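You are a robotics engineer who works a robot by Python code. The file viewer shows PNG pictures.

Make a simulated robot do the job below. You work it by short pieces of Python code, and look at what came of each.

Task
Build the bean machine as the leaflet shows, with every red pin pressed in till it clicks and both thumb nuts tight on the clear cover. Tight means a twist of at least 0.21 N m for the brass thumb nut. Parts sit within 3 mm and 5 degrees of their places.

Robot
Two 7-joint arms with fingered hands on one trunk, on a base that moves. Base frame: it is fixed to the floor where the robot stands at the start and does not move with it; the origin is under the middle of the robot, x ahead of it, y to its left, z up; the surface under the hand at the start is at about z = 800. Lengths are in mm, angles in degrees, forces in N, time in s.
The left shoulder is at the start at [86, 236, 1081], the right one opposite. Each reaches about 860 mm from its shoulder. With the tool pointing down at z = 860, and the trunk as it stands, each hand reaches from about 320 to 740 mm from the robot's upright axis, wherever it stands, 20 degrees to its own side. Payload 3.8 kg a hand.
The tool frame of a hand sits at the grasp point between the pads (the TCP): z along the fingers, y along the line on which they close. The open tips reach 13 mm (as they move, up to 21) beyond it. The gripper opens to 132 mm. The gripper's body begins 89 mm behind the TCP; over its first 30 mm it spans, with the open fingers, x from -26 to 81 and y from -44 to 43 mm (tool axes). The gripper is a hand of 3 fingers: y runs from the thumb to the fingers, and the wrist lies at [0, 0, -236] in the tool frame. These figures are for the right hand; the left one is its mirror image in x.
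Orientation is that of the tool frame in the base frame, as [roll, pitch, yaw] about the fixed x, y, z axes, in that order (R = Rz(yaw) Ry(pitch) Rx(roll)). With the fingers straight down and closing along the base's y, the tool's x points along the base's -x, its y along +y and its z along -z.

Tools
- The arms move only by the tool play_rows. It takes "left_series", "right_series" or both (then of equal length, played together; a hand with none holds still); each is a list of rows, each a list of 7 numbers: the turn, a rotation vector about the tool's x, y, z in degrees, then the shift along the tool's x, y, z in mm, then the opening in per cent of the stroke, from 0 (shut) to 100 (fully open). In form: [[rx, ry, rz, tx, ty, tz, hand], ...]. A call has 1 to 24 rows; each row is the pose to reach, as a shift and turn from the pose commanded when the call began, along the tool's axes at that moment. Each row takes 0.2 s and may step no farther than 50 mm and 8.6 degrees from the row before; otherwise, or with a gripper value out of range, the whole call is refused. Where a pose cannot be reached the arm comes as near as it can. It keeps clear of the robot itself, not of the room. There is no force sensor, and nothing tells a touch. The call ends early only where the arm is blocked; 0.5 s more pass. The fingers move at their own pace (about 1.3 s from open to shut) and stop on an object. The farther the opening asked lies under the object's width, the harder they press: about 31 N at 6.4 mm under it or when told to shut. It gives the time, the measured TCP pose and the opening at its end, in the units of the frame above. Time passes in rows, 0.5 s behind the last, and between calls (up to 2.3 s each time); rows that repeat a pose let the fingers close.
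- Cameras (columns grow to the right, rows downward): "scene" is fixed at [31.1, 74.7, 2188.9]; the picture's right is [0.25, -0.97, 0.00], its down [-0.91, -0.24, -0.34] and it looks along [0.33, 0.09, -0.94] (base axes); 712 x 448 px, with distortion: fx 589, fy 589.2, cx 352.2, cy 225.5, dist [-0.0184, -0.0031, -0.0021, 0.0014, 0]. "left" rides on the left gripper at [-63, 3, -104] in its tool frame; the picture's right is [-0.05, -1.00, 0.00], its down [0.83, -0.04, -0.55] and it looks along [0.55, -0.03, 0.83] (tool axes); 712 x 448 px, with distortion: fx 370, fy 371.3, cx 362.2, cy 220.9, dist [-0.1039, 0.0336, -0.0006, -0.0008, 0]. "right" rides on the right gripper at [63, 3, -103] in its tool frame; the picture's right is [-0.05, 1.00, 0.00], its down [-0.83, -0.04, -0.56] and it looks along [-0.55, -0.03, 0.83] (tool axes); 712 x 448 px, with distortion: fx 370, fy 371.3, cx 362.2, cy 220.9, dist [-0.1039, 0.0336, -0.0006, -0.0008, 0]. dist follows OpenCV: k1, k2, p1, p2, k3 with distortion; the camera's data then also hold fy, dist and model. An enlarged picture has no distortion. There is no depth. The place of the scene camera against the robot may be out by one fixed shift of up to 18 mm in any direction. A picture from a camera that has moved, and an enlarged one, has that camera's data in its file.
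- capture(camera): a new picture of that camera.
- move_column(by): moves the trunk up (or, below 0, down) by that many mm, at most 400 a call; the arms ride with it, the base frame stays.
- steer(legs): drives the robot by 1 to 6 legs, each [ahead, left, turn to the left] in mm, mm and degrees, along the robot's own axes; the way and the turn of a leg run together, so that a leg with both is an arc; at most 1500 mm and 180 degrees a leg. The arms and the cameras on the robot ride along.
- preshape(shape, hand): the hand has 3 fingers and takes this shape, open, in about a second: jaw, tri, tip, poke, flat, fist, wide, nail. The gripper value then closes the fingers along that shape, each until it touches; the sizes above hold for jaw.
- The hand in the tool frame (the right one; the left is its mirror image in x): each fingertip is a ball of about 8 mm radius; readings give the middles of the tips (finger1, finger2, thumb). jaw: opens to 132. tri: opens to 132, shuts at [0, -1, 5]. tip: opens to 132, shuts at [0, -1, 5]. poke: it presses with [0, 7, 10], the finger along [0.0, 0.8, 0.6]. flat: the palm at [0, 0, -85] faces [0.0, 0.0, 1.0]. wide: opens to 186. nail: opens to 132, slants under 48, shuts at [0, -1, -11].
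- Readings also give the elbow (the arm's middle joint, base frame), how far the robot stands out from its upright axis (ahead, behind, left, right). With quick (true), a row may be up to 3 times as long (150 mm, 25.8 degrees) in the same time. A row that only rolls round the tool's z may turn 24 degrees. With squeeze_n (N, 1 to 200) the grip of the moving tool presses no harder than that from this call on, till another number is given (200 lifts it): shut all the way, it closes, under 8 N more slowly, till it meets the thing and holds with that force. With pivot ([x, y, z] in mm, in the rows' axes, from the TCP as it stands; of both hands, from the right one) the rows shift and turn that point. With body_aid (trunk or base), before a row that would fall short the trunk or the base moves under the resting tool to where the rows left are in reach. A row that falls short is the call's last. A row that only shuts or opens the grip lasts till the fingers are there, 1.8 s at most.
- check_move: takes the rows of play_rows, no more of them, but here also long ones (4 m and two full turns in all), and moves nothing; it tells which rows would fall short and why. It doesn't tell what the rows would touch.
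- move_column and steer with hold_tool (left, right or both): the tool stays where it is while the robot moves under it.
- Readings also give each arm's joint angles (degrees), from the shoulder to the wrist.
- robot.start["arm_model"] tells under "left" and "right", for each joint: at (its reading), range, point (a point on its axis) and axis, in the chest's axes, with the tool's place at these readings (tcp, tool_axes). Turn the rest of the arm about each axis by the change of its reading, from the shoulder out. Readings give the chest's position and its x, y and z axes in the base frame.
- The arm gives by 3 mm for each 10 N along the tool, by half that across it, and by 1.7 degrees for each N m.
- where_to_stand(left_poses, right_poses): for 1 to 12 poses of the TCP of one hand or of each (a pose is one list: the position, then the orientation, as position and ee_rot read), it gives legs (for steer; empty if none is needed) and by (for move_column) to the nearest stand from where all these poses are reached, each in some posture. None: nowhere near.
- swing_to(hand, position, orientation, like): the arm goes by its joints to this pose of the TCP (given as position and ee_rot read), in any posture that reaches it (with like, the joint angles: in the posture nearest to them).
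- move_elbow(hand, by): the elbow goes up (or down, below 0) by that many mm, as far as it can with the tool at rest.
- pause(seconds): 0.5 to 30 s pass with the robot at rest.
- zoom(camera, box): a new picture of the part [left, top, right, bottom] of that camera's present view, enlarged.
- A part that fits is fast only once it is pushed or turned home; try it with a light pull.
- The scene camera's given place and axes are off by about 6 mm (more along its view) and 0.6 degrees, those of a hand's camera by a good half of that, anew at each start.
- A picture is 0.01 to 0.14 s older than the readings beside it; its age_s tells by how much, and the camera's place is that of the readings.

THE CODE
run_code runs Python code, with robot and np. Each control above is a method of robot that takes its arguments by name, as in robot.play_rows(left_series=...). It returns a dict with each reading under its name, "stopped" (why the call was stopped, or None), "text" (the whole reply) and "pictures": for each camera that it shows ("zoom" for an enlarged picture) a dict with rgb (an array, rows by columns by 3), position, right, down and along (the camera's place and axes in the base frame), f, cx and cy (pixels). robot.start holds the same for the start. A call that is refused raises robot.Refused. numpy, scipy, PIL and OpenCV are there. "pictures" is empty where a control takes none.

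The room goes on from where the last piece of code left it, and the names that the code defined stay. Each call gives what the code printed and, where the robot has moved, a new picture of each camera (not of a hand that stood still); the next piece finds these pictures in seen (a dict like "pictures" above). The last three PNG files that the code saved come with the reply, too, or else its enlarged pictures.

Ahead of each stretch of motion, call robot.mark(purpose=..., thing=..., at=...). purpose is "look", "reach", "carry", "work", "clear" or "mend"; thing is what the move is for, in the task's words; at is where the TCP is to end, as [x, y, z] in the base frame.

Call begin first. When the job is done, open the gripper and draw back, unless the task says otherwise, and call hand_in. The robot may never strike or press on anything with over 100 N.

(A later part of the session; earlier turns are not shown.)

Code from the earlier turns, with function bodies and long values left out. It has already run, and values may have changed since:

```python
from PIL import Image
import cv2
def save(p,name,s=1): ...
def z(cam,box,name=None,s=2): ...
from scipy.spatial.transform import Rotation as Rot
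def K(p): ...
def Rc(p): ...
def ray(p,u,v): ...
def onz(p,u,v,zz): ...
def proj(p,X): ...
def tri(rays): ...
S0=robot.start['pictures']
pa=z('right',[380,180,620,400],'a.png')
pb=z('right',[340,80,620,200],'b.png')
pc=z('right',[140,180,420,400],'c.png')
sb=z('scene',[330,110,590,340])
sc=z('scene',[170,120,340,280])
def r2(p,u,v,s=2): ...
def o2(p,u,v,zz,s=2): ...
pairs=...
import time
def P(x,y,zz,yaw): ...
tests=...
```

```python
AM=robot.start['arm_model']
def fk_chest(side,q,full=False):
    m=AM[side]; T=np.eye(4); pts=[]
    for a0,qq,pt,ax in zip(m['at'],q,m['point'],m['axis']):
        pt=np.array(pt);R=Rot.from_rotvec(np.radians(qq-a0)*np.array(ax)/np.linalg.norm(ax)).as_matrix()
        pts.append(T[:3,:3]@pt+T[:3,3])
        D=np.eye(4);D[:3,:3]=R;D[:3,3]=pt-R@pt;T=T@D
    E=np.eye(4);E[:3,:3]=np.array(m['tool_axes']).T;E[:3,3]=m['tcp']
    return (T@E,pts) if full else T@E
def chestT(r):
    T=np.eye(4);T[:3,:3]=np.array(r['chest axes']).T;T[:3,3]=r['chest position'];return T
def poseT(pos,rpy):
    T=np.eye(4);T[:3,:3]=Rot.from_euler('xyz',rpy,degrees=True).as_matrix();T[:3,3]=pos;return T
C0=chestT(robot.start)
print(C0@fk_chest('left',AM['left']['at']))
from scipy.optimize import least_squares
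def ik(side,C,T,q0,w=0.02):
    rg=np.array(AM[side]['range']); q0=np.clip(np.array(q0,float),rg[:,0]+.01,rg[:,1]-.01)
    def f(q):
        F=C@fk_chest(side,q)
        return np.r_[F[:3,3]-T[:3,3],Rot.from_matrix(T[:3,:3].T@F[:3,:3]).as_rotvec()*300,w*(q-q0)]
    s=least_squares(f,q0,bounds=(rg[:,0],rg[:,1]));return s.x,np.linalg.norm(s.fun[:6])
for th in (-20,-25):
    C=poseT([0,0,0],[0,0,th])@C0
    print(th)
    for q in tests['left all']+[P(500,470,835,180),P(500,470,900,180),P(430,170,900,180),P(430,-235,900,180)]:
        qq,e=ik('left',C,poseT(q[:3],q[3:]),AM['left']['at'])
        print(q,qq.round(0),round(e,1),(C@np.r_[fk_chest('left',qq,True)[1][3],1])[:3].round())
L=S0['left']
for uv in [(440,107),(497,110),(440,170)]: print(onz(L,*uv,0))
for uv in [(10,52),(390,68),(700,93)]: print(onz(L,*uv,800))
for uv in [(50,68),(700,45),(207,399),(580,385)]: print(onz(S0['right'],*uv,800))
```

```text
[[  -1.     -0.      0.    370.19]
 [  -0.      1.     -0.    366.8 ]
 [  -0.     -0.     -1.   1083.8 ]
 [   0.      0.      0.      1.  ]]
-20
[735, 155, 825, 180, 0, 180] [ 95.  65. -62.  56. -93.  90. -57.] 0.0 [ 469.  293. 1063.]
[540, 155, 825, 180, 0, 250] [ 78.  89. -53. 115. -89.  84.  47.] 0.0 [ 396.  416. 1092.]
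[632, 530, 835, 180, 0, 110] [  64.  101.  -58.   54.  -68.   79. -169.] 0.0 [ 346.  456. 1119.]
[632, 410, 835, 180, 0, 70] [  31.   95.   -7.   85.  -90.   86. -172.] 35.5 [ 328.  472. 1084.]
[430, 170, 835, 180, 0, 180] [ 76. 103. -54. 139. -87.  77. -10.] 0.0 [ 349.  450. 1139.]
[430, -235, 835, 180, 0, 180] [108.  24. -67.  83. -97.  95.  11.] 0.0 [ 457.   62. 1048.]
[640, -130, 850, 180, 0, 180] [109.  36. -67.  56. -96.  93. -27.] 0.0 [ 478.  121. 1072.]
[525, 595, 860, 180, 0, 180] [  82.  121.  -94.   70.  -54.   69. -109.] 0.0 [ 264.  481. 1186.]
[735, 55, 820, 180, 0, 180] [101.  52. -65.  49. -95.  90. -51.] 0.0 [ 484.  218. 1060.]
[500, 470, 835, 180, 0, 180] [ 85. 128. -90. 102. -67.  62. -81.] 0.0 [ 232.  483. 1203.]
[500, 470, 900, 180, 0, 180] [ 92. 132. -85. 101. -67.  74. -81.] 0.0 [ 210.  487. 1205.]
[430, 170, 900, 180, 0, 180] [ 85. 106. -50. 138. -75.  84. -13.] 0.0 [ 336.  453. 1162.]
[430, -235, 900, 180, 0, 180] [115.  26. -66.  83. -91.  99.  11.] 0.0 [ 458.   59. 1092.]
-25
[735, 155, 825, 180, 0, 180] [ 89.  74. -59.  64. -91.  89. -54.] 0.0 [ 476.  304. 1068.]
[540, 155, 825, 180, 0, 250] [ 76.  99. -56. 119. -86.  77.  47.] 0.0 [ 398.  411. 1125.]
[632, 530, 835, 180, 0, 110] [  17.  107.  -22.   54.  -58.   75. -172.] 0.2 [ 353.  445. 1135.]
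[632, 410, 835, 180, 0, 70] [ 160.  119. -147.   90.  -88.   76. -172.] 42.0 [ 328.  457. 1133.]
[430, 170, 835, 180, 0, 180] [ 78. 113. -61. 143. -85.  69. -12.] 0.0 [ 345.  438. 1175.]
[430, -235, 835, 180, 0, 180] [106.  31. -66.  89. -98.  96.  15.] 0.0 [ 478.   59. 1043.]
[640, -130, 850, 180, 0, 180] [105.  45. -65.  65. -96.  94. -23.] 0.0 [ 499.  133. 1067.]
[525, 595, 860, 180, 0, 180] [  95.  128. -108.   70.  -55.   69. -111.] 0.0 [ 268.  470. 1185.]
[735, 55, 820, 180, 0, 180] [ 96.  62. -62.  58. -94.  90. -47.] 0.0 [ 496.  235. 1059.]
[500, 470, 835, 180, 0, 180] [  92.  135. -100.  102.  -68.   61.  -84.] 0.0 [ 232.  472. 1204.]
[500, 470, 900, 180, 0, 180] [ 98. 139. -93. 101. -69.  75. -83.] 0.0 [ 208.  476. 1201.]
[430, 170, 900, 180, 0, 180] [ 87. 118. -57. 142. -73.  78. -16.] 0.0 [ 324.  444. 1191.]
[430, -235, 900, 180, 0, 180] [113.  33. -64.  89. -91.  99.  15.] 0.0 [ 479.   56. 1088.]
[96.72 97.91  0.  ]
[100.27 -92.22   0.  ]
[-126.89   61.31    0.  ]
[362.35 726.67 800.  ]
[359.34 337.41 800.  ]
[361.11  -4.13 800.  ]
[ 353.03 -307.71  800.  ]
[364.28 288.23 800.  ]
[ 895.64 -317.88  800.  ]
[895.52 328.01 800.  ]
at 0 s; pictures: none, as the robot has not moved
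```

```python
CAL={'scene':np.zeros(6),'left':np.zeros(6),'right':np.zeros(6)}
def dT(v):
    T=np.eye(4);T[:3,:3]=Rot.from_rotvec(np.radians(v[3:])).as_matrix();T[:3,3]=v[:3];return T
def camT(p):
    T=np.eye(4);U,_,Vt=np.linalg.svd(Rc(p));T[:3,:3]=U@Vt;T[:3,3]=p['position'];return T
VIEWS={}
class View:
    def __init__(s,name,cam,tiles,full=None,rd=None):
        s.name=name;s.cam=cam;s.tiles=tiles;s.full=full;s.T0=camT(tiles[0] if tiles else full);s.d=np.zeros(6);s.rd=rd;VIEWS[name]=s
    def T(s): return s.T0@dT(CAL[s.cam])@dT(s.d)
    def norm(s,X):
        T=s.T();c=(np.asarray(X,float)-T[:3,3])@T[:3,:3];return c[...,:2]/c[...,2:3]
    def ray(s,n):
        T=s.T();r=T[:3,:3]@np.array([n[0],n[1],1.]);return T[:3,3],r/np.linalg.norm(r)
    def onz(s,n,zz):
        o,r=s.ray(n);return o+r*(zz-o[2])/r[2]
    def sample_n(s,n):
        sh=n.shape[:-1];n2=n.reshape(sh[0],-1,2) if n.ndim>=3 else n.reshape(1,-1,2)
        out=np.zeros(n2.shape[:2]+(3,),np.float32);best=np.zeros(n2.shape[:2])
        if s.full is not None:
            p=s.full;k=p['dist'];x=n2[...,0];y=n2[...,1];r2_=x*x+y*y;f=1+k[0]*r2_+k[1]*r2_**2
            xd=x*f+2*k[2]*x*y+k[3]*(r2_+2*x*x);yd=y*f+k[2]*(r2_+2*y*y)+2*k[3]*x*y
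            out=cv2.remap(p['rgb'].astype(np.float32),(xd*p['f']+p['cx']).astype(np.float32),(yd*p['fy']+p['cy']).astype(np.float32),cv2.INTER_CUBIC)
        for p in s.tiles:
            u=n2[...,0]*p['f']+p['cx'];v=n2[...,1]*p['f']+p['cy'];h,w=p['rgb'].shape[:2]
            m=np.minimum(np.minimum(u,w-1-u),np.minimum(v,h-1-v))
            sc_=np.where(m>1,p['f']+np.minimum(m,100),0);k=sc_>best
            if k.any():
                im=cv2.remap(p['rgb'].astype(np.float32),u.astype(np.float32),v.astype(np.float32),cv2.INTER_CUBIC)
                out[k]=im[k];best[k]=sc_[k]
        return out.reshape(sh+(3,))
    def sample(s,X): return s.sample_n(s.norm(X))
    def add(s,box):
        p=robot.zoom(camera=s.cam,box=[int(round(b)) for b in box])['pictures']['zoom'];s.tiles.append(p);return p
    def px(s,X):
        p=s.full;T=s.T();c=(np.atleast_2d(np.array(X,float))-T[:3,3])@T[:3,:3]
        return cv2.projectPoints(c,np.zeros(3),np.zeros(3),K(p),np.array(p['dist'],float))[0][:,0]
    def cover(s,box,mag=6):
        w=712/mag;h=448/mag
        x0,y0,x1,y1=max(box[0],0),max(box[1],0),min(box[2],712),min(box[3],448)
        if x1<=x0 or y1<=y0: return
        nx=max(1,int(np.ceil((x1-x0-w)/(w*.88)))+1);ny=max(1,int(np.ceil((y1-y0-h)/(h*.85)))+1)
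        for cy in (np.linspace(y0+h/2,y1-h/2,ny) if ny>1 else [(y0+y1)/2]):
            for cx in (np.linspace(x0+w/2,x1-w/2,nx) if nx>1 else [(x0+x1)/2]):
                cx=np.clip(cx,w/2,712-w/2);cy=np.clip(cy,h/2,448-h/2)
                s.add([cx-w/2,cy-h/2,cx+w/2,cy+h/2])
    def coverX(s,X,mag=6,pad=6):
        uv=s.px(X);s.cover([uv[:,0].min()-pad,uv[:,1].min()-pad,uv[:,0].max()+pad,uv[:,1].max()+pad],mag)
def shot(name,cam,box=None,mag=6):
    r=robot.capture(camera=cam);v=View(name,cam,[],r['pictures'][cam],r)
    if box is not None: v.cover(box,mag)
    return v
def ortho(v,zz,xr,yr,res=4,name=None,grid=10,marks=()):
    # picture: up = +x, left = +y
    xs=xr[1]-np.arange(int((xr[1]-xr[0])*res))/res;ys=yr[1]-np.arange(int((yr[1]-yr[0])*res))/res
    Y,X=np.meshgrid(ys,xs);im=np.clip(v.sample(np.stack([X,Y,np.full_like(X,zz)],-1)),0,255).astype(np.uint8).copy()
    if grid:
        for x in np.arange(np.ceil(xr[0]/grid)*grid,xr[1],grid):
            r_=int(round((xr[1]-x)*res));cv2.line(im,(0,r_),(8,r_),(255,255,255),1);cv2.putText(im,'%d'%x,(10,r_+4),0,.4,(255,255,255),1,cv2.LINE_AA)
        for y in np.arange(np.ceil(yr[0]/grid)*grid,yr[1],grid):
            c_=int(round((yr[1]-y)*res));cv2.line(im,(c_,0),(c_,8),(255,255,255),1);cv2.putText(im,'%d'%y,(c_-12,20),0,.4,(255,255,255),1,cv2.LINE_AA)
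    for m in marks:
        m=np.array(m,float)
        if m.ndim==1: cv2.circle(im,(int((yr[1]-m[1])*res*16),int((xr[1]-m[0])*res*16)),int(m[2]*res*16),(0,255,0),1,cv2.LINE_AA,4)
        else: cv2.polylines(im,[np.c_[(yr[1]-m[:,1])*res*16,(xr[1]-m[:,0])*res*16].astype(np.int32)],True,(0,255,0),1,cv2.LINE_AA,4)
    if name: Image.fromarray(im).save(name)
    return im
t=time.time()
s0=shot('s0','scene',[335,115,585,335])
r0=shot('r0','right',[100,90,610,400],4)
print(time.time()-t,len(s0.tiles),len(r0.tiles),s0.rd.keys())
ortho(s0,828,(380,820),(-320,240),2.4,'a.png',20)
ortho(r0,828,(380,820),(-320,240),2.4,'b.png',20);
```

```text
15.306710004806519 12 16 dict_keys(['stopped', 'text', 'taken', 'pictures'])
at 0 s; pictures: a.png, b.png
```

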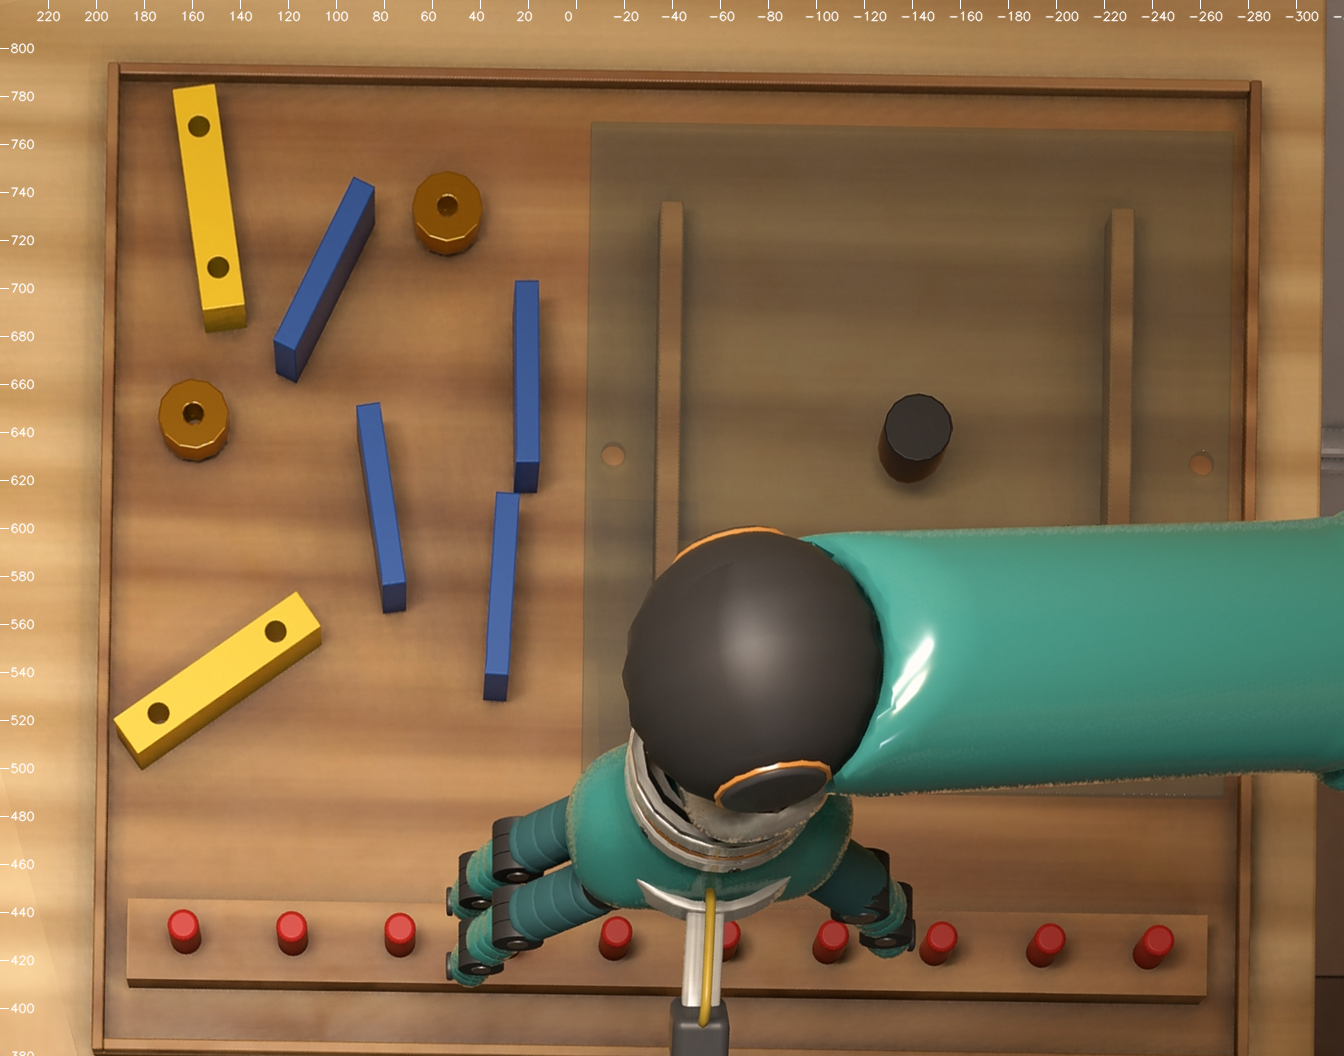

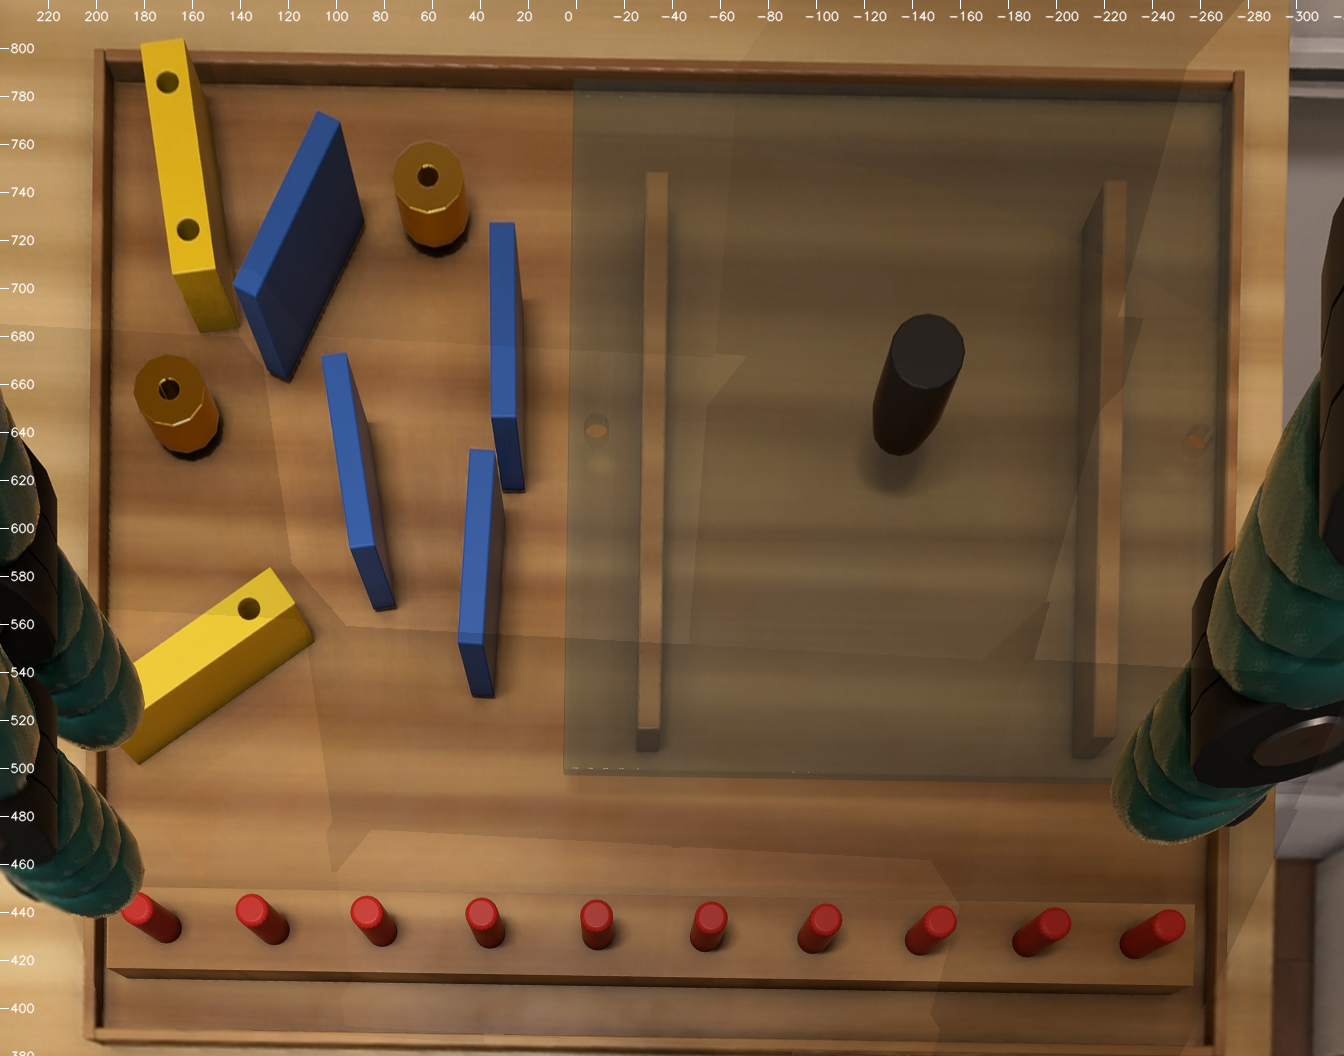

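```python
robot.mark(purpose='reach',thing='yellow guide (turn to a stand that reaches tray and board)',at=[473,218,1083])
R=robot.steer(legs=[[0,0,-20]]);print(R['text'])
```

```text
t: 1.3
left_position: [471.6, 220.6, 1084.7]
left_ee_rot: [-180.0, -0.1, 160.4]
left_grip_width: 131.7
left_shape: jaw
left_fingertips: [[-11.4, 73.6, 4.6], [11.6, 73.7, 5.1], [0.7, -75.0, 4.0]]
left_joint angles: [102.3, 104.6, -38.1, 112.7, -59.9, 115.3, -45.1]
left_elbow: [333.5, 447.4, 1181.8]
right_position: [343.2, -142.6, 1042.9]
right_ee_rot: [179.7, 0.0, 160.2]
right_grip_width: 131.9
right_shape: jaw
right_fingertips: [[12.5, 73.8, 5.4], [-11.1, 74.3, 4.7], [0.2, -74.8, 3.8]]
right_joint angles: [123.3, 43.4, -52.0, 110.2, 111.4, -109.7, 10.6]
right_elbow: [268.2, -411.4, 1169.4]
trunk travel left (down, up): [-378.0, 103.0]
robot x, y, heading: [-1.4, -2.0, -19.4]
stands out: [461.0, 280.0, 604.0, 361.0]
chest position: [37.2, -13.2, 1076.9]
chest axes: [[0.8433, -0.3011, -0.4451], [0.3364, 0.9417, 0.0004], [0.4191, -0.1501, 0.8955]]
at 1 s; pictures: scene, right, left
```

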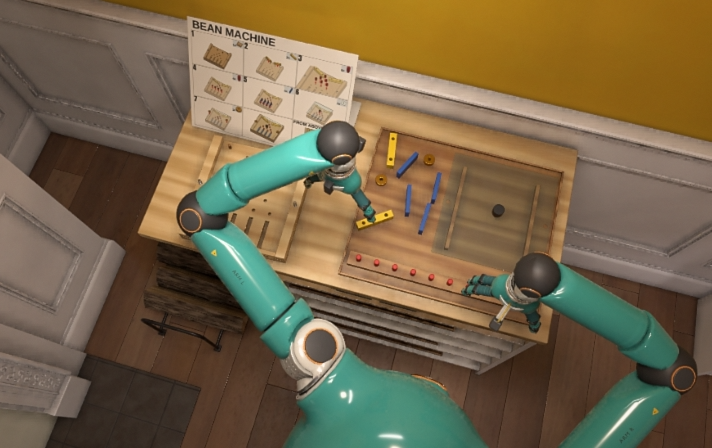

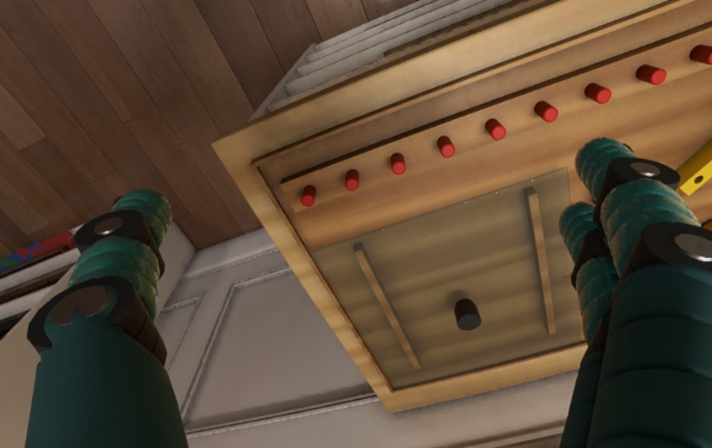

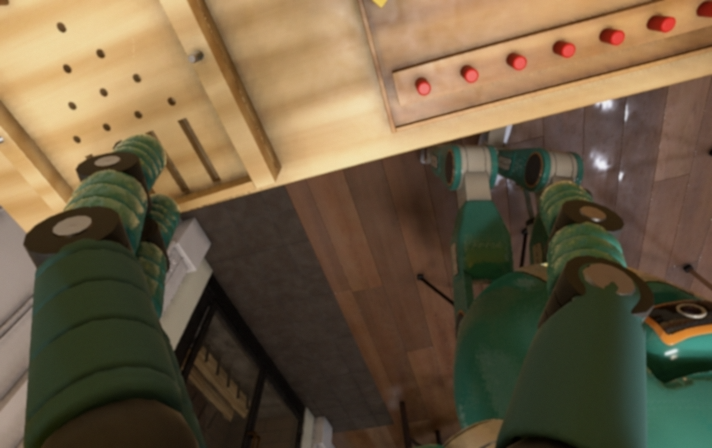

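```python
s1=shot('s1','scene',[170,120,590,335])
l1=shot('l1','left',[0,0,712,210],4)
r1=shot('r1','right',[280,30,712,380],4)
ortho(s1,835,(360,720),(180,660),2.8,'a.png',20)
ortho(l1,835,(360,720),(180,660),2.8,'b.png',20);
```

```text
at 1 s; pictures: a.png, b.png
```

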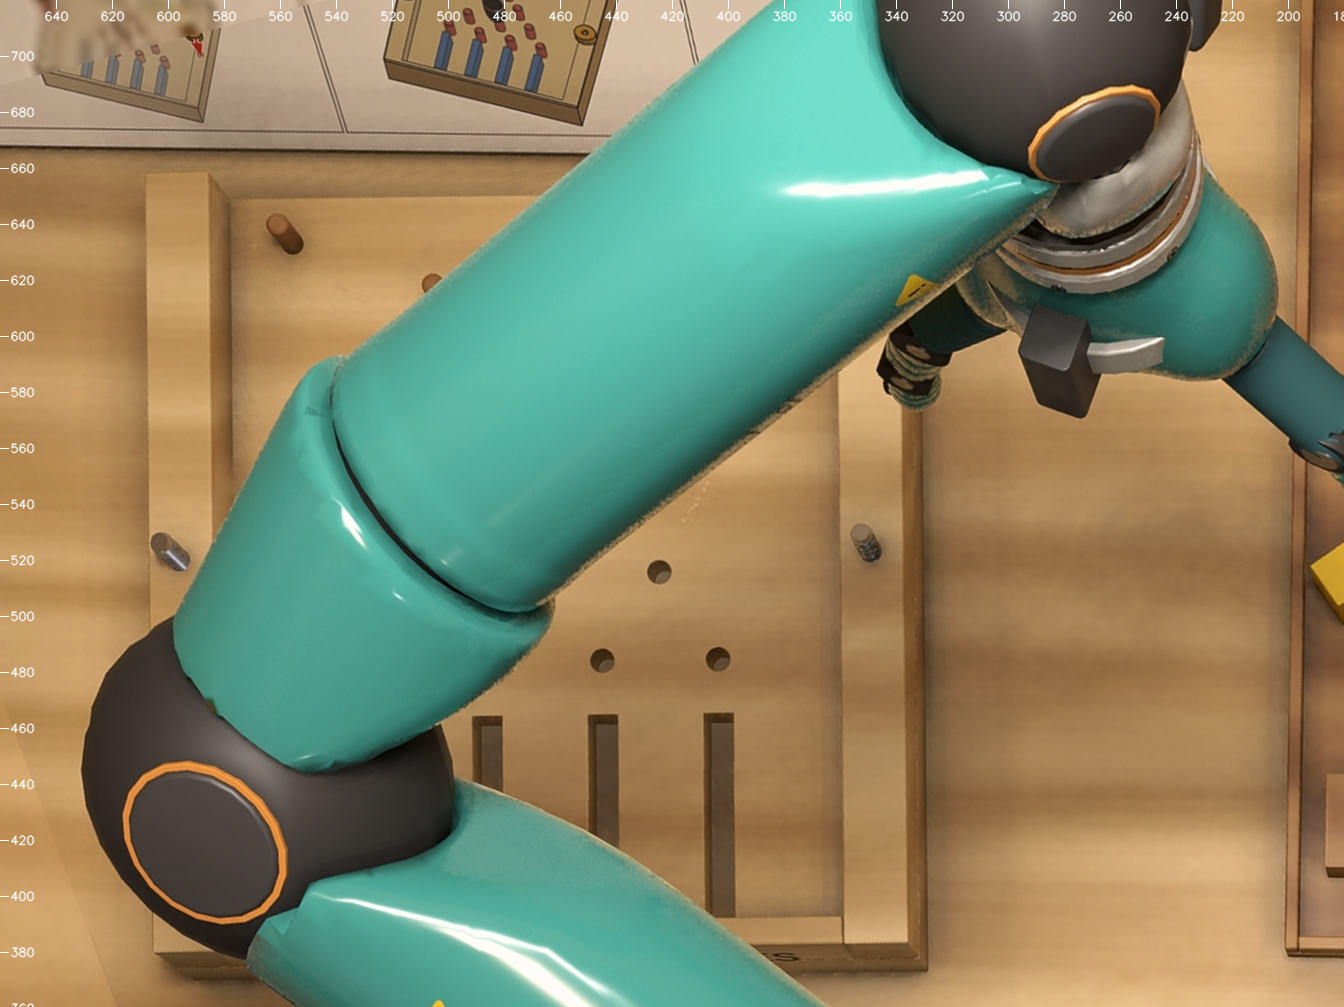

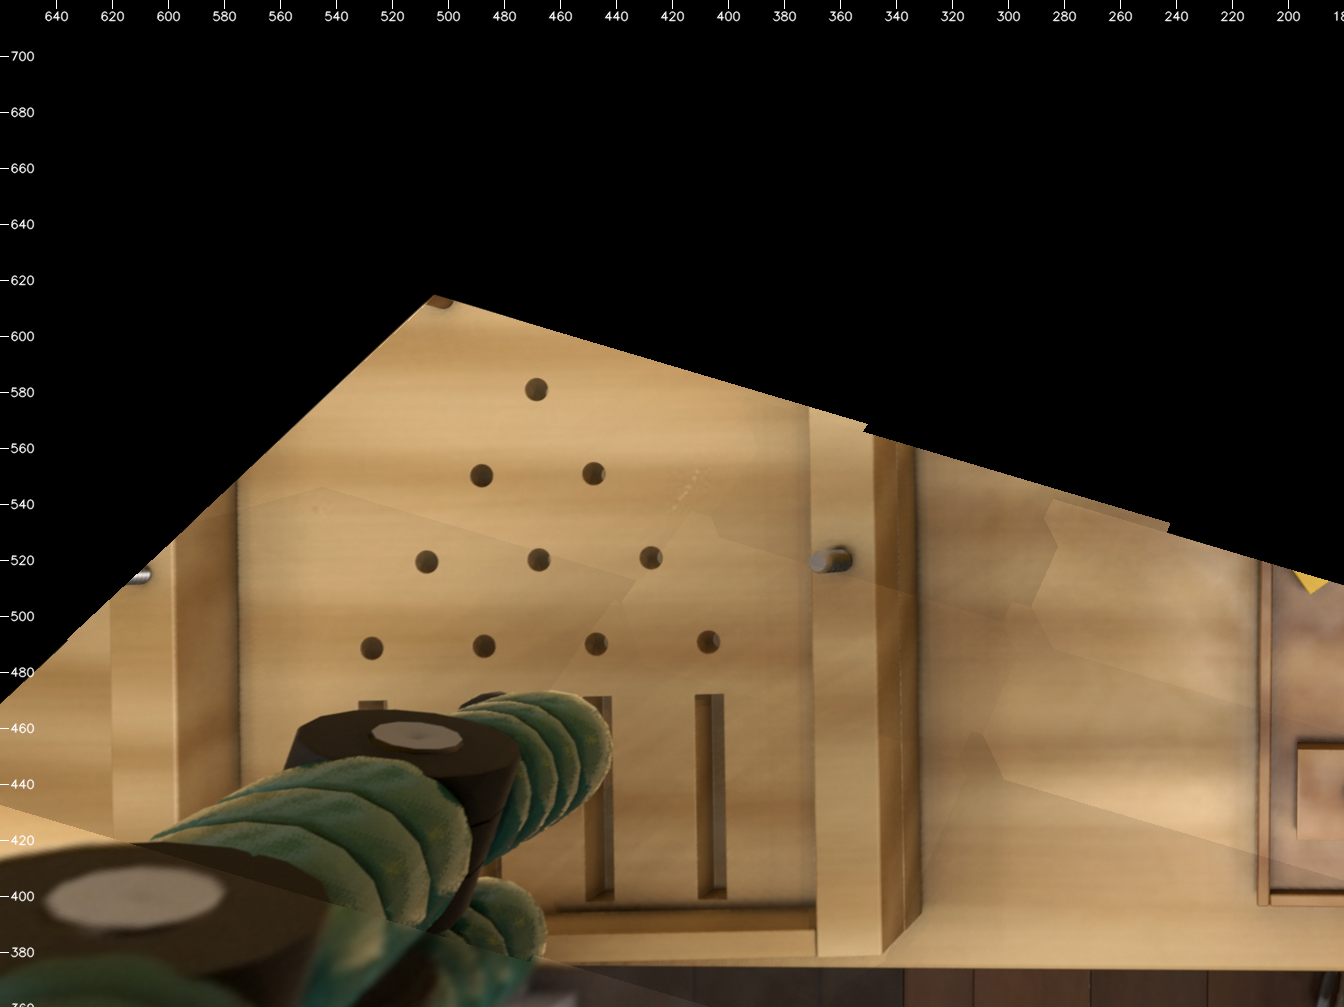

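```python
from scipy.ndimage import gaussian_filter1d
def fitc(v,c,zz,r,span=1.5,ch=(1,1,1),sign=1,arc=(0,360),it=3,fixr=False,sm=0.12):
    c=np.array(c[:2],float);an=np.radians(np.linspace(arc[0],arc[1],90,endpoint=False));D=np.c_[np.cos(an),np.sin(an)]
    for k in range(it):
        sp=span if k==0 else max(span*.5,.5)
        rs=np.arange(max(r-sp,.3),r+sp,.04);XY=c+D[:,None]*rs[None,:,None]
        im=v.sample(np.concatenate([XY,np.full(XY.shape[:2]+(1,),zz)],-1))@np.array(ch,float)
        g=gaussian_filter1d(im,sm/.04,axis=1,order=1,mode='nearest');g=np.abs(g) if sign==0 else g*sign
        j=g.argmax(1);Pp=c+D*rs[j][:,None];w=g.max(1);w=np.clip(w/(np.percentile(w,70)+1e-9),0,1)
        f=lambda a:w*(np.linalg.norm(Pp-a[:2],axis=1)-(r if fixr else a[2]))
        s=least_squares(f,np.r_[c,r],loss='cauchy',f_scale=.08);c=s.x[:2];r=r if fixr else s.x[2]
    return c,r,float(np.median(np.abs(s.fun)))
OBS={}
def obs(v,name,c,zz,sig=1.):
    OBS[(v.name,name)]=(v.norm(np.array([c[0],c[1],zz])),sig)
def autoc(v,name,c,zz,r,**kw):
    cc,rr,e=fitc(v,c,zz,r,**kw);obs(v,name,cc,zz);print(v.name,name,cc,round(rr,2),round(e,3));return [*cc,rr]
def o2xy(u,vv,xr,yr,res): return [xr[1]-vv/res,yr[1]-u/res]
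hl={'h0':(536,389),'h1':(482,476),'h2':(594,474),'h3':(427,562),'h4':(539,560),'h5':(651,558),'h6':(372,648),'h7':(484,646),'h8':(596,644),'h9':(708,642)}
for k,uv in hl.items(): autoc(l1,k,o2xy(*uv,(360,720),(180,660),2.8),835,4)
for k,uv in {'h5':(659,572),'h8':(602,660),'h9':(718,659)}.items(): autoc(s1,k,o2xy(*uv,(360,720),(180,660),2.8),835,4.1)
ims=[ortho(v,835,(400,470),(-280,220),2.8,None,20) for v in (s1,l1,r0,r1)]
Image.fromarray(np.vstack(ims)).save('a.png')
ortho(r1,835,(380,820),(-320,240),2.4,'b.png',20);
```

```text
l1 h0 [581.05 468.54] 4.11 0.01
l1 h1 [550.29 488.15] 4.09 0.011
l1 h2 [551.   448.09] 4.12 0.023
l1 h3 [519.48 507.75] 4.1 0.015
l1 h4 [520.21 467.68] 4.11 0.009
l1 h5 [520.95 427.6 ] 4.13 0.015
l1 h6 [488.62 527.37] 4.09 0.027
l1 h7 [489.37 487.26] 4.09 0.026
l1 h8 [490.12 447.18] 4.14 0.026
l1 h9 [490.85 407.14] 4.16 0.015
s1 h5 [515.82 424.67] 4.33 0.029
s1 h8 [484.16 445.04] 4.33 0.022
s1 h9 [484.7  403.68] 4.36 0.019
at 1 s; pictures: a.png, b.png
```

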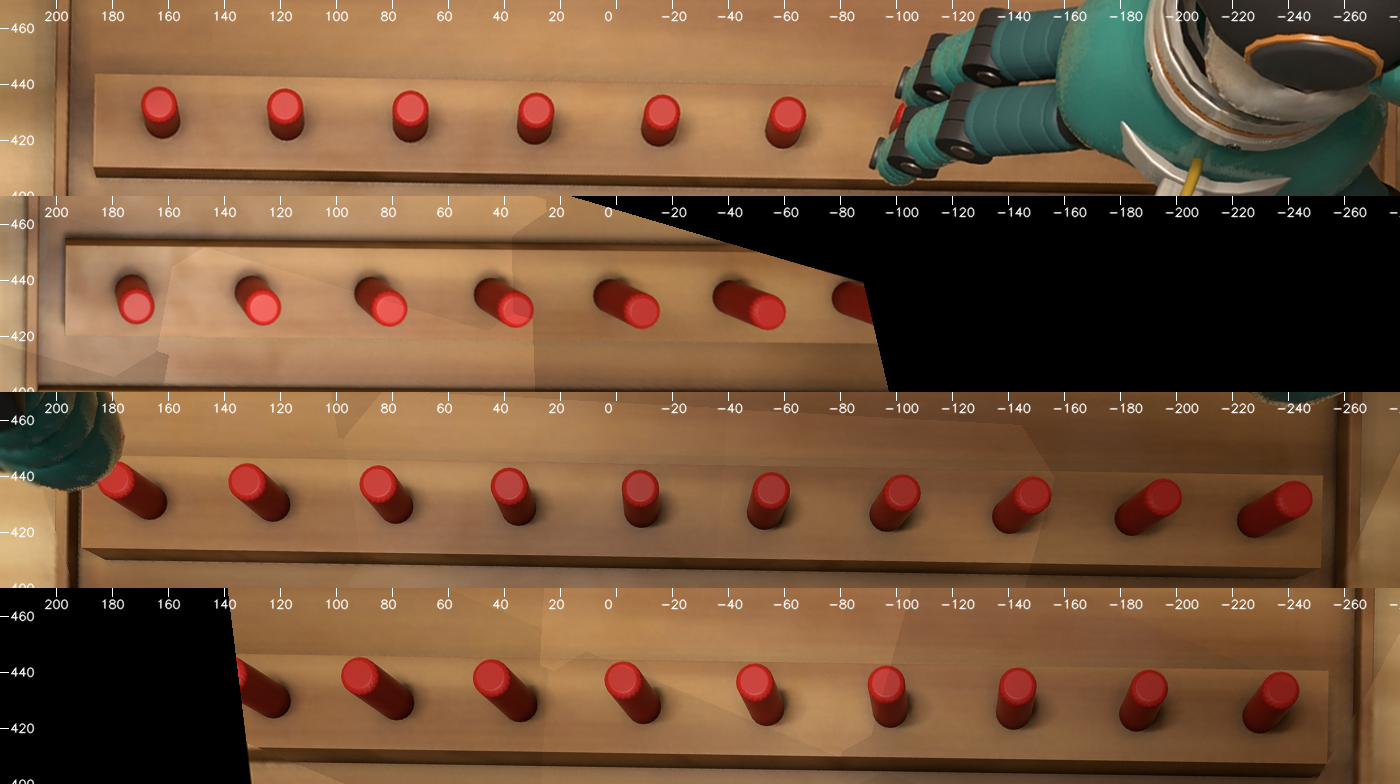

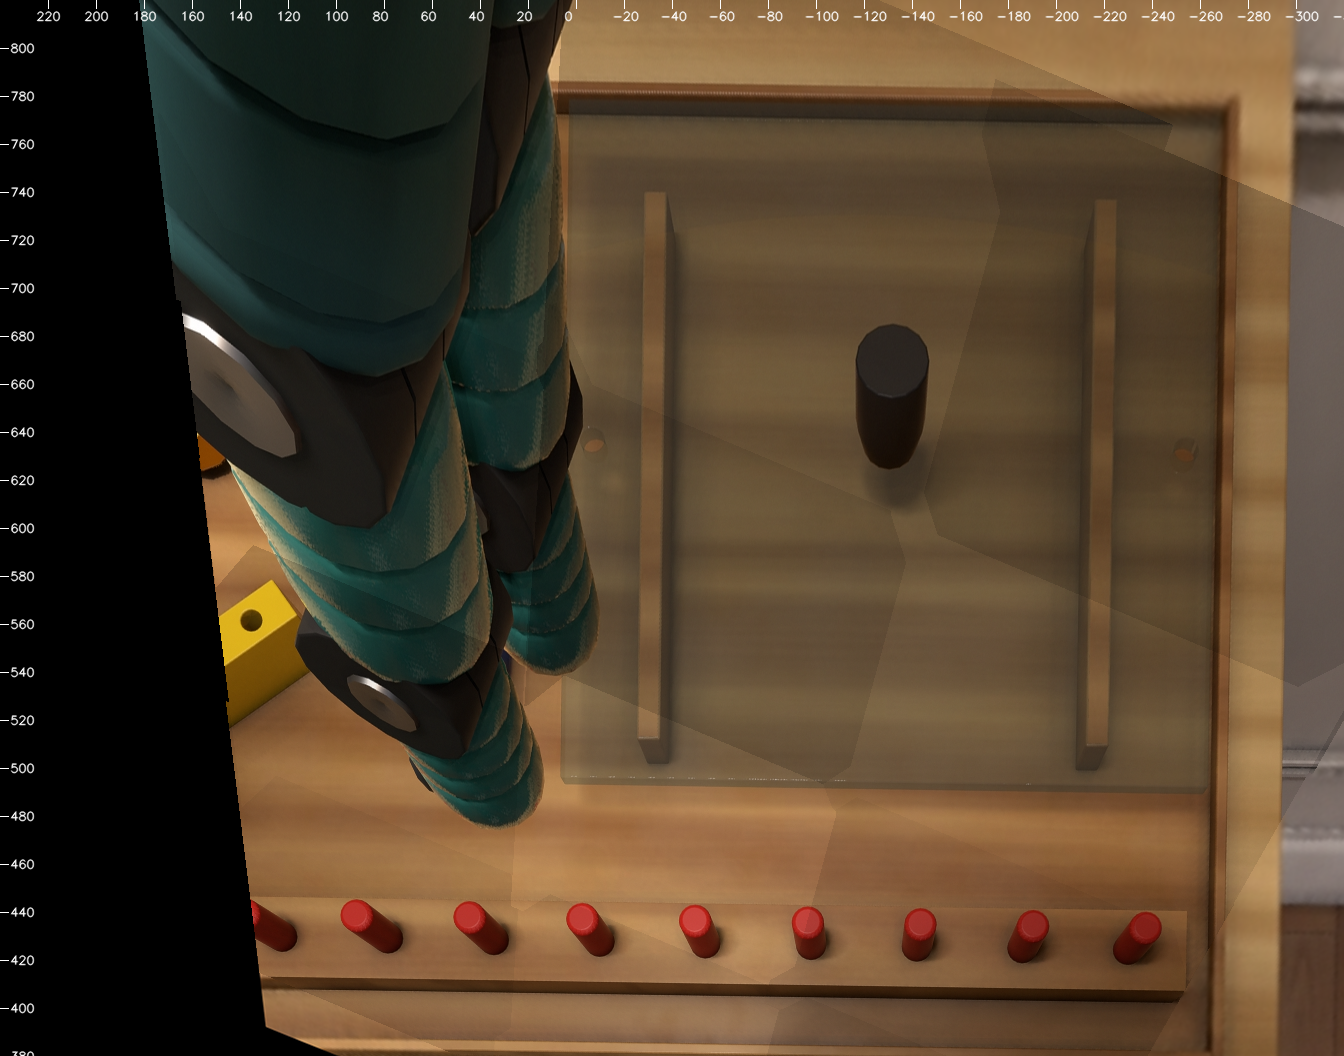

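```python
pins={'s1':[(159,104),(285,106),(411,108),(537,110),(662,112),(788,114)],
'l1':[(137,306),(263,307),(390,308),(516,310),(643,311),(769,312)],
'r0':[None,(246,481),(377,483),(509,485),(640,487),(771,490),(902,492),(1033,494),(1164,496),(1295,498)],
'r1':[None,None,(359,675),(490,677),(622,679),(754,681),(886,683),(1018,685),(1150,687),(1281,689)]}
for i,(vn,l) in enumerate(pins.items()):
    for j,uv in enumerate(l):
        if uv: autoc(VIEWS[vn],'p%d'%j,o2xy(uv[0],uv[1]-196*i,(400,470),(-280,220),2.8),835,4.8,span=.9,ch=(0,1,1),sign=-1)
for j,uv in {6:(832,935),7:(942,937),8:(1051,938),9:(1159,940)}.items():
    autoc(s0,'p%d'%j,o2xy(*uv,(380,820),(-320,240),2.4),828,4.8,span=.9,ch=(0,1,1),sign=-1)
XR,YR=(380,820),(-320,240)
for v,d in ((s0,{'gA0':(218,267),'gA1':(199,126),'gB0':(276,631),'gB1':(159,713)}),(r0,{'gA0':(188,230),'gA1':(167,82),'gB0':(249,609)}),(r1,{'gB0':(251,620)})):
    for k,uv in d.items(): autoc(v,k,o2xy(*uv,XR,YR,2.4),828,4.6)
for v,d in ((s0,{'knob':(918,427)}),(r0,{'knob':(928,351)}),(r1,{'knob':(892,360)})):
    for k,uv in d.items(): autoc(v,k,o2xy(*uv,XR,YR,2.4),828,14.5,sign=0)
for v,d in ((s0,{'nA':(193,413),'nB':(447,205)}),(r0,{'nA':(169,389),'nB':(428,176)})):
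    for k,uv in d.items(): autoc(v,k,o2xy(*uv,XR,YR,2.4),828,4.4,sign=0)
```

```text
s1 p0 [433.05 163.43] 4.76 0.025
s1 p1 [432.33 118.44] 4.79 0.022
s1 p2 [431.61  73.56] 4.8 0.02
s1 p3 [430.9   28.59] 4.78 0.022
s1 p4 [430.17 -16.38] 4.81 0.02
s1 p5 [429.46 -61.36] 4.8 0.021
l1 p0 [430.53 171.28] 4.82 0.019
l1 p1 [430.1  126.02] 4.83 0.019
l1 p2 [429.67  80.78] 4.86 0.022
l1 p3 [429.23  35.56] 4.88 0.02
l1 p4 [428.8   -9.64] 4.87 0.042
l1 p5 [428.36 -54.79] 4.85 0.041
r0 p1 [438.42 132.4 ] 5.04 0.021
r0 p2 [437.64  85.42] 5.01 0.02
r0 p3 [436.85  38.45] 4.99 0.021
r0 p4 [436.08  -8.48] 4.99 0.021
r0 p5 [435.32 -55.35] 5.01 0.021
r0 p6 [ 434.56 -102.23] 5.03 0.022
r0 p7 [ 433.8  -149.08] 5.05 0.023
r0 p8 [ 433.03 -195.98] 5.06 0.043
r0 p9 [ 432.3  -242.79] 5.03 0.047
r1 p2 [439.23  92.33] 5.07 0.034
r1 p3 [438.48  45.14] 5.06 0.023
r1 p4 [437.71  -2.03] 5.04 0.024
r1 p5 [436.98 -49.17] 5.01 0.023
r1 p6 [436.26 -96.28] 5.01 0.021
r1 p7 [ 435.54 -143.36] 5.04 0.021
r1 p8 [ 434.84 -190.46] 5.07 0.044
r1 p9 [ 434.12 -237.55] 5.08 0.045
s0 p6 [ 430.79 -107.22] 4.84 0.024
s0 p7 [ 430.09 -152.42] 4.85 0.028
s0 p8 [ 429.34 -197.56] 4.86 0.027
s0 p9 [ 428.65 -242.79] 4.86 0.025
s0 gA0 [708.77 149.25] 4.58 0.03
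s0 gA1 [767.53 157.26] 4.55 0.031
s0 gB0 [557.09 125.31] 4.55 0.013
s0 gB1 [523.01 174.13] 4.56 0.017
r0 gA0 [724.46 161.79] 4.69 0.03
r0 gA1 [785.89 170.34] 4.66 0.049
r0 gB0 [566.5  136.43] 4.67 0.01
r1 gB0 [561.94 136.2 ] 3.96 0.148
s0 knob [ 642.29 -142.53] 13.85 0.085
r0 knob [ 673.82 -146.28] 15.51 0.06
r1 knob [ 669.92 -132.6 ] 14.76 0.187
s0 nA [647.89 159.65] 4.37 0.023
s0 nB [734.32  53.77] 4.31 0.033
r0 nA [657.82 169.67] 4.31 0.039
r0 nB [746.66  61.89] 4.29 0.045
at 1 s; pictures: none, as the robot has not moved
```

```python
import re
from scipy.sparse import lil_matrix
PT={}
def grp(n):
    for pat,g in (('h\d','zb'),('p\d','zp'),('g[AB]\d','zg'),('n[AB]','zn'),('d\d','zd'),('st[LR]','zs'),('sl\d.*','zb'),('v\d.*','zv'),('P\d','zP'),('G[LR]\d','zG'),('rl.*','zr')):
        if re.fullmatch(pat,n): return g
    return 'z_'+n
ZG={}
SIGV=np.array([.5,.5,.5,.1,.1,.1])
def BA(verbose=True):
    vs=sorted({k[0] for k in OBS});ps=sorted({k[1] for k in OBS});gs=sorted({grp(p) for p in ps})
    hv=[v for v in vs if VIEWS[v].cam!='scene'];cams=['scene','left','right']
    for g in gs: ZG.setdefault(g,830.)
    for p in ps:
        if p not in PT:
            k=[k for k in OBS if k[1]==p][0];PT[p]=VIEWS[k[0]].onz(OBS[k][0],ZG[grp(p)])
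    x0=np.r_[np.concatenate([CAL[c] for c in cams]),np.concatenate([VIEWS[v].d for v in hv]),[ZG[g] for g in gs],np.concatenate([PT[p][:2] for p in ps])]
    pri={'scene':np.array([10,10,12,.5,.5,.5]),'left':np.array([2,2,2.5,.3,.3,.3]),'right':np.array([2,2,2.5,.3,.3,.3])}
    byv={v:[k[1] for k in OBS if k[0]==v] for v in vs}
    nv={v:np.array([OBS[(v,p)][0] for p in byv[v]]) for v in vs};sv={v:np.array([OBS[(v,p)][1] for p in byv[v]])[:,None]*(1e-4 if VIEWS[v].cam=='scene' else 3e-4) for v in vs}
    def setx(x):
        i=0
        for c in cams: CAL[c]=x[i:i+6].copy();i+=6
        for v in hv: VIEWS[v].d=x[i:i+6].copy();i+=6
        for g in gs: ZG[g]=x[i];i+=1
        for p in ps: PT[p]=np.array([x[i],x[i+1],ZG[grp(p)]]);i+=2
    def f(x):
        setx(x);r=[]
        for v in vs:
            e=((VIEWS[v].norm(np.array([PT[p] for p in byv[v]]))-nv[v])/sv[v]).ravel()
            r.append(np.sign(e)*np.sqrt(8*np.log1p(e*e/8)))
        r+=[CAL[c]/pri[c] for c in cams]+[VIEWS[v].d/SIGV for v in hv]+[np.array([(ZG[g]-830)/50 for g in gs])]
        return np.concatenate(r)
    def f0(x):
        setx(x);r=[((VIEWS[v].norm(np.array([PT[p] for p in byv[v]]))-nv[v])/sv[v]).ravel() for v in vs]
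        r+=[CAL[c]/pri[c] for c in cams]+[VIEWS[v].d/SIGV for v in hv]+[np.array([(ZG[g]-830)/50 for g in gs])]
        return np.concatenate(r)
    s=least_squares(f0,x0,method='lm',x_scale='jac',max_nfev=20*len(x0))
    s=least_squares(f,s.x,method='lm',x_scale='jac',max_nfev=20*len(x0));setx(s.x)
    sd=np.sqrt(np.diag(np.linalg.inv(s.jac.T@s.jac)))
    if verbose:
        print('cost',round(s.cost,1),'n',len(s.fun)-len(x0))
        for i,c in enumerate(cams): print(c,CAL[c],'+-',sd[6*i:6*i+6])
        print({g:(round(ZG[g],2),round(sd[18+6*len(hv)+i],2)) for i,g in enumerate(gs)})
        for v in vs:
            e=np.linalg.norm((VIEWS[v].norm(np.array([PT[p] for p in byv[v]]))-nv[v])/sv[v],axis=1)
            print(v,VIEWS[v].d,'rms %.2f'%np.sqrt((e**2).mean()),[(p,round(a,1)) for p,a in zip(byv[v],e) if a>3])
OBS.pop(('r1','gB0'))
for vn in ('s0','r0','r1'): OBS[(vn,'knob')]=(OBS[(vn,'knob')][0],3)
BA()
for k in sorted(PT): print(k,PT[k])
```

```text
code12:6: SyntaxWarning: invalid escape sequence '\d'
  for pat,g in (('h\d','zb'),('p\d','zp'),('g[AB]\d','zg'),('n[AB]','zn'),('d\d','zd'),('st[LR]','zs'),('sl\d.*','zb'),('v\d.*','zv'),('P\d','zP'),('G[LR]\d','zG'),('rl.*','zr')):
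code12:6: SyntaxWarning: invalid escape sequence '\d'
  for pat,g in (('h\d','zb'),('p\d','zp'),('g[AB]\d','zg'),('n[AB]','zn'),('d\d','zd'),('st[LR]','zs'),('sl\d.*','zb'),('v\d.*','zv'),('P\d','zP'),('G[LR]\d','zG'),('rl.*','zr')):
code12:6: SyntaxWarning: invalid escape sequence '\d'
  for pat,g in (('h\d','zb'),('p\d','zp'),('g[AB]\d','zg'),('n[AB]','zn'),('d\d','zd'),('st[LR]','zs'),('sl\d.*','zb'),('v\d.*','zv'),('P\d','zP'),('G[LR]\d','zG'),('rl.*','zr')):
code12:6: SyntaxWarning: invalid escape sequence '\d'
  for pat,g in (('h\d','zb'),('p\d','zp'),('g[AB]\d','zg'),('n[AB]','zn'),('d\d','zd'),('st[LR]','zs'),('sl\d.*','zb'),('v\d.*','zv'),('P\d','zP'),('G[LR]\d','zG'),('rl.*','zr')):
code12:6: SyntaxWarning: invalid escape sequence '\d'
  for pat,g in (('h\d','zb'),('p\d','zp'),('g[AB]\d','zg'),('n[AB]','zn'),('d\d','zd'),('st[LR]','zs'),('sl\d.*','zb'),('v\d.*','zv'),('P\d','zP'),('G[LR]\d','zG'),('rl.*','zr')):
code12:6: SyntaxWarning: invalid escape sequence '\d'
  for pat,g in (('h\d','zb'),('p\d','zp'),('g[AB]\d','zg'),('n[AB]','zn'),('d\d','zd'),('st[LR]','zs'),('sl\d.*','zb'),('v\d.*','zv'),('P\d','zP'),('G[LR]\d','zG'),('rl.*','zr')):
code12:6: SyntaxWarning: invalid escape sequence '\d'
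  for pat,g in (('h\d','zb'),('p\d','zp'),('g[AB]\d','zg'),('n[AB]','zn'),('d\d','zd'),('st[LR]','zs'),('sl\d.*','zb'),('v\d.*','zv'),('P\d','zP'),('G[LR]\d','zG'),('rl.*','zr')):
code12:6: SyntaxWarning: invalid escape sequence '\d'
  for pat,g in (('h\d','zb'),('p\d','zp'),('g[AB]\d','zg'),('n[AB]','zn'),('d\d','zd'),('st[LR]','zs'),('sl\d.*','zb'),('v\d.*','zv'),('P\d','zP'),('G[LR]\d','zG'),('rl.*','zr')):
cost 22.8 n 66
scene [-12.     0.03   1.25   0.12   0.23  -0.22] +- [3.91 5.37 5.59 0.23 0.17 0.17]
left [ 0.94  1.72 -3.65 -0.05  0.14  0.2 ] +- [1.66 1.68 1.79 0.25 0.16 0.17]
right [ 0.37 -0.95  4.47  0.33 -0.12 -0.23] +- [1.4  1.46 1.71 0.13 0.13 0.16]
{'z_knob': (np.float64(850.86), np.float64(2.71)), 'zb': (np.float64(824.31), np.float64(2.58)), 'zg': (np.float64(831.2), np.float64(2.64)), 'zn': (np.float64(826.46), np.float64(2.66)), 'zp': (np.float64(845.18), np.float64(2.44))}
l1 [ 0.06  0.11 -0.15 -0.01  0.02  0.02] rms 0.07 []
r0 [ 0.08  0.23 -0.27  0.1   0.05 -0.01] rms 2.61 [('knob', np.float64(10.1))]
r1 [-0.06 -0.29  0.45 -0.06 -0.06 -0.01] rms 0.77 []
s0 [0. 0. 0. 0. 0. 0.] rms 0.37 []
s1 [0. 0. 0. 0. 0. 0.] rms 0.20 []
gA0 [709.33 156.43 831.2 ]
gA1 [768.02 164.59 831.2 ]
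gB0 [557.8  132.12 831.2 ]
gB1 [523.54 180.78 831.2 ]
h0 [582.9  476.2  824.31]
h1 [550.98 496.6  824.31]
h2 [551.66 455.11 824.31]
h3 [519.01 517.01 824.31]
h4 [519.7  475.51 824.31]
h5 [520.38 433.98 824.31]
h6 [487.   537.43 824.31]
h7 [487.69 495.9  824.31]
h8 [488.37 454.38 824.31]
h9 [489.06 412.82 824.31]
knob [ 634.87 -132.2   850.86]
nA [650.58 166.91 826.46]
nB [737.74  61.12 826.46]
p0 [431.61 169.46 845.18]
p1 [431.06 124.87 845.18]
p2 [430.51  80.29 845.18]
p3 [429.95  35.66 845.18]
p4 [429.39  -8.99 845.18]
p5 [428.85 -53.63 845.18]
p6 [428.31 -98.3  845.18]
p7 [ 427.77 -142.98  845.18]
p8 [ 427.22 -187.72  845.18]
p9 [ 426.7  -232.46  845.18]
at 1 s; pictures: none, as the robot has not moved
```

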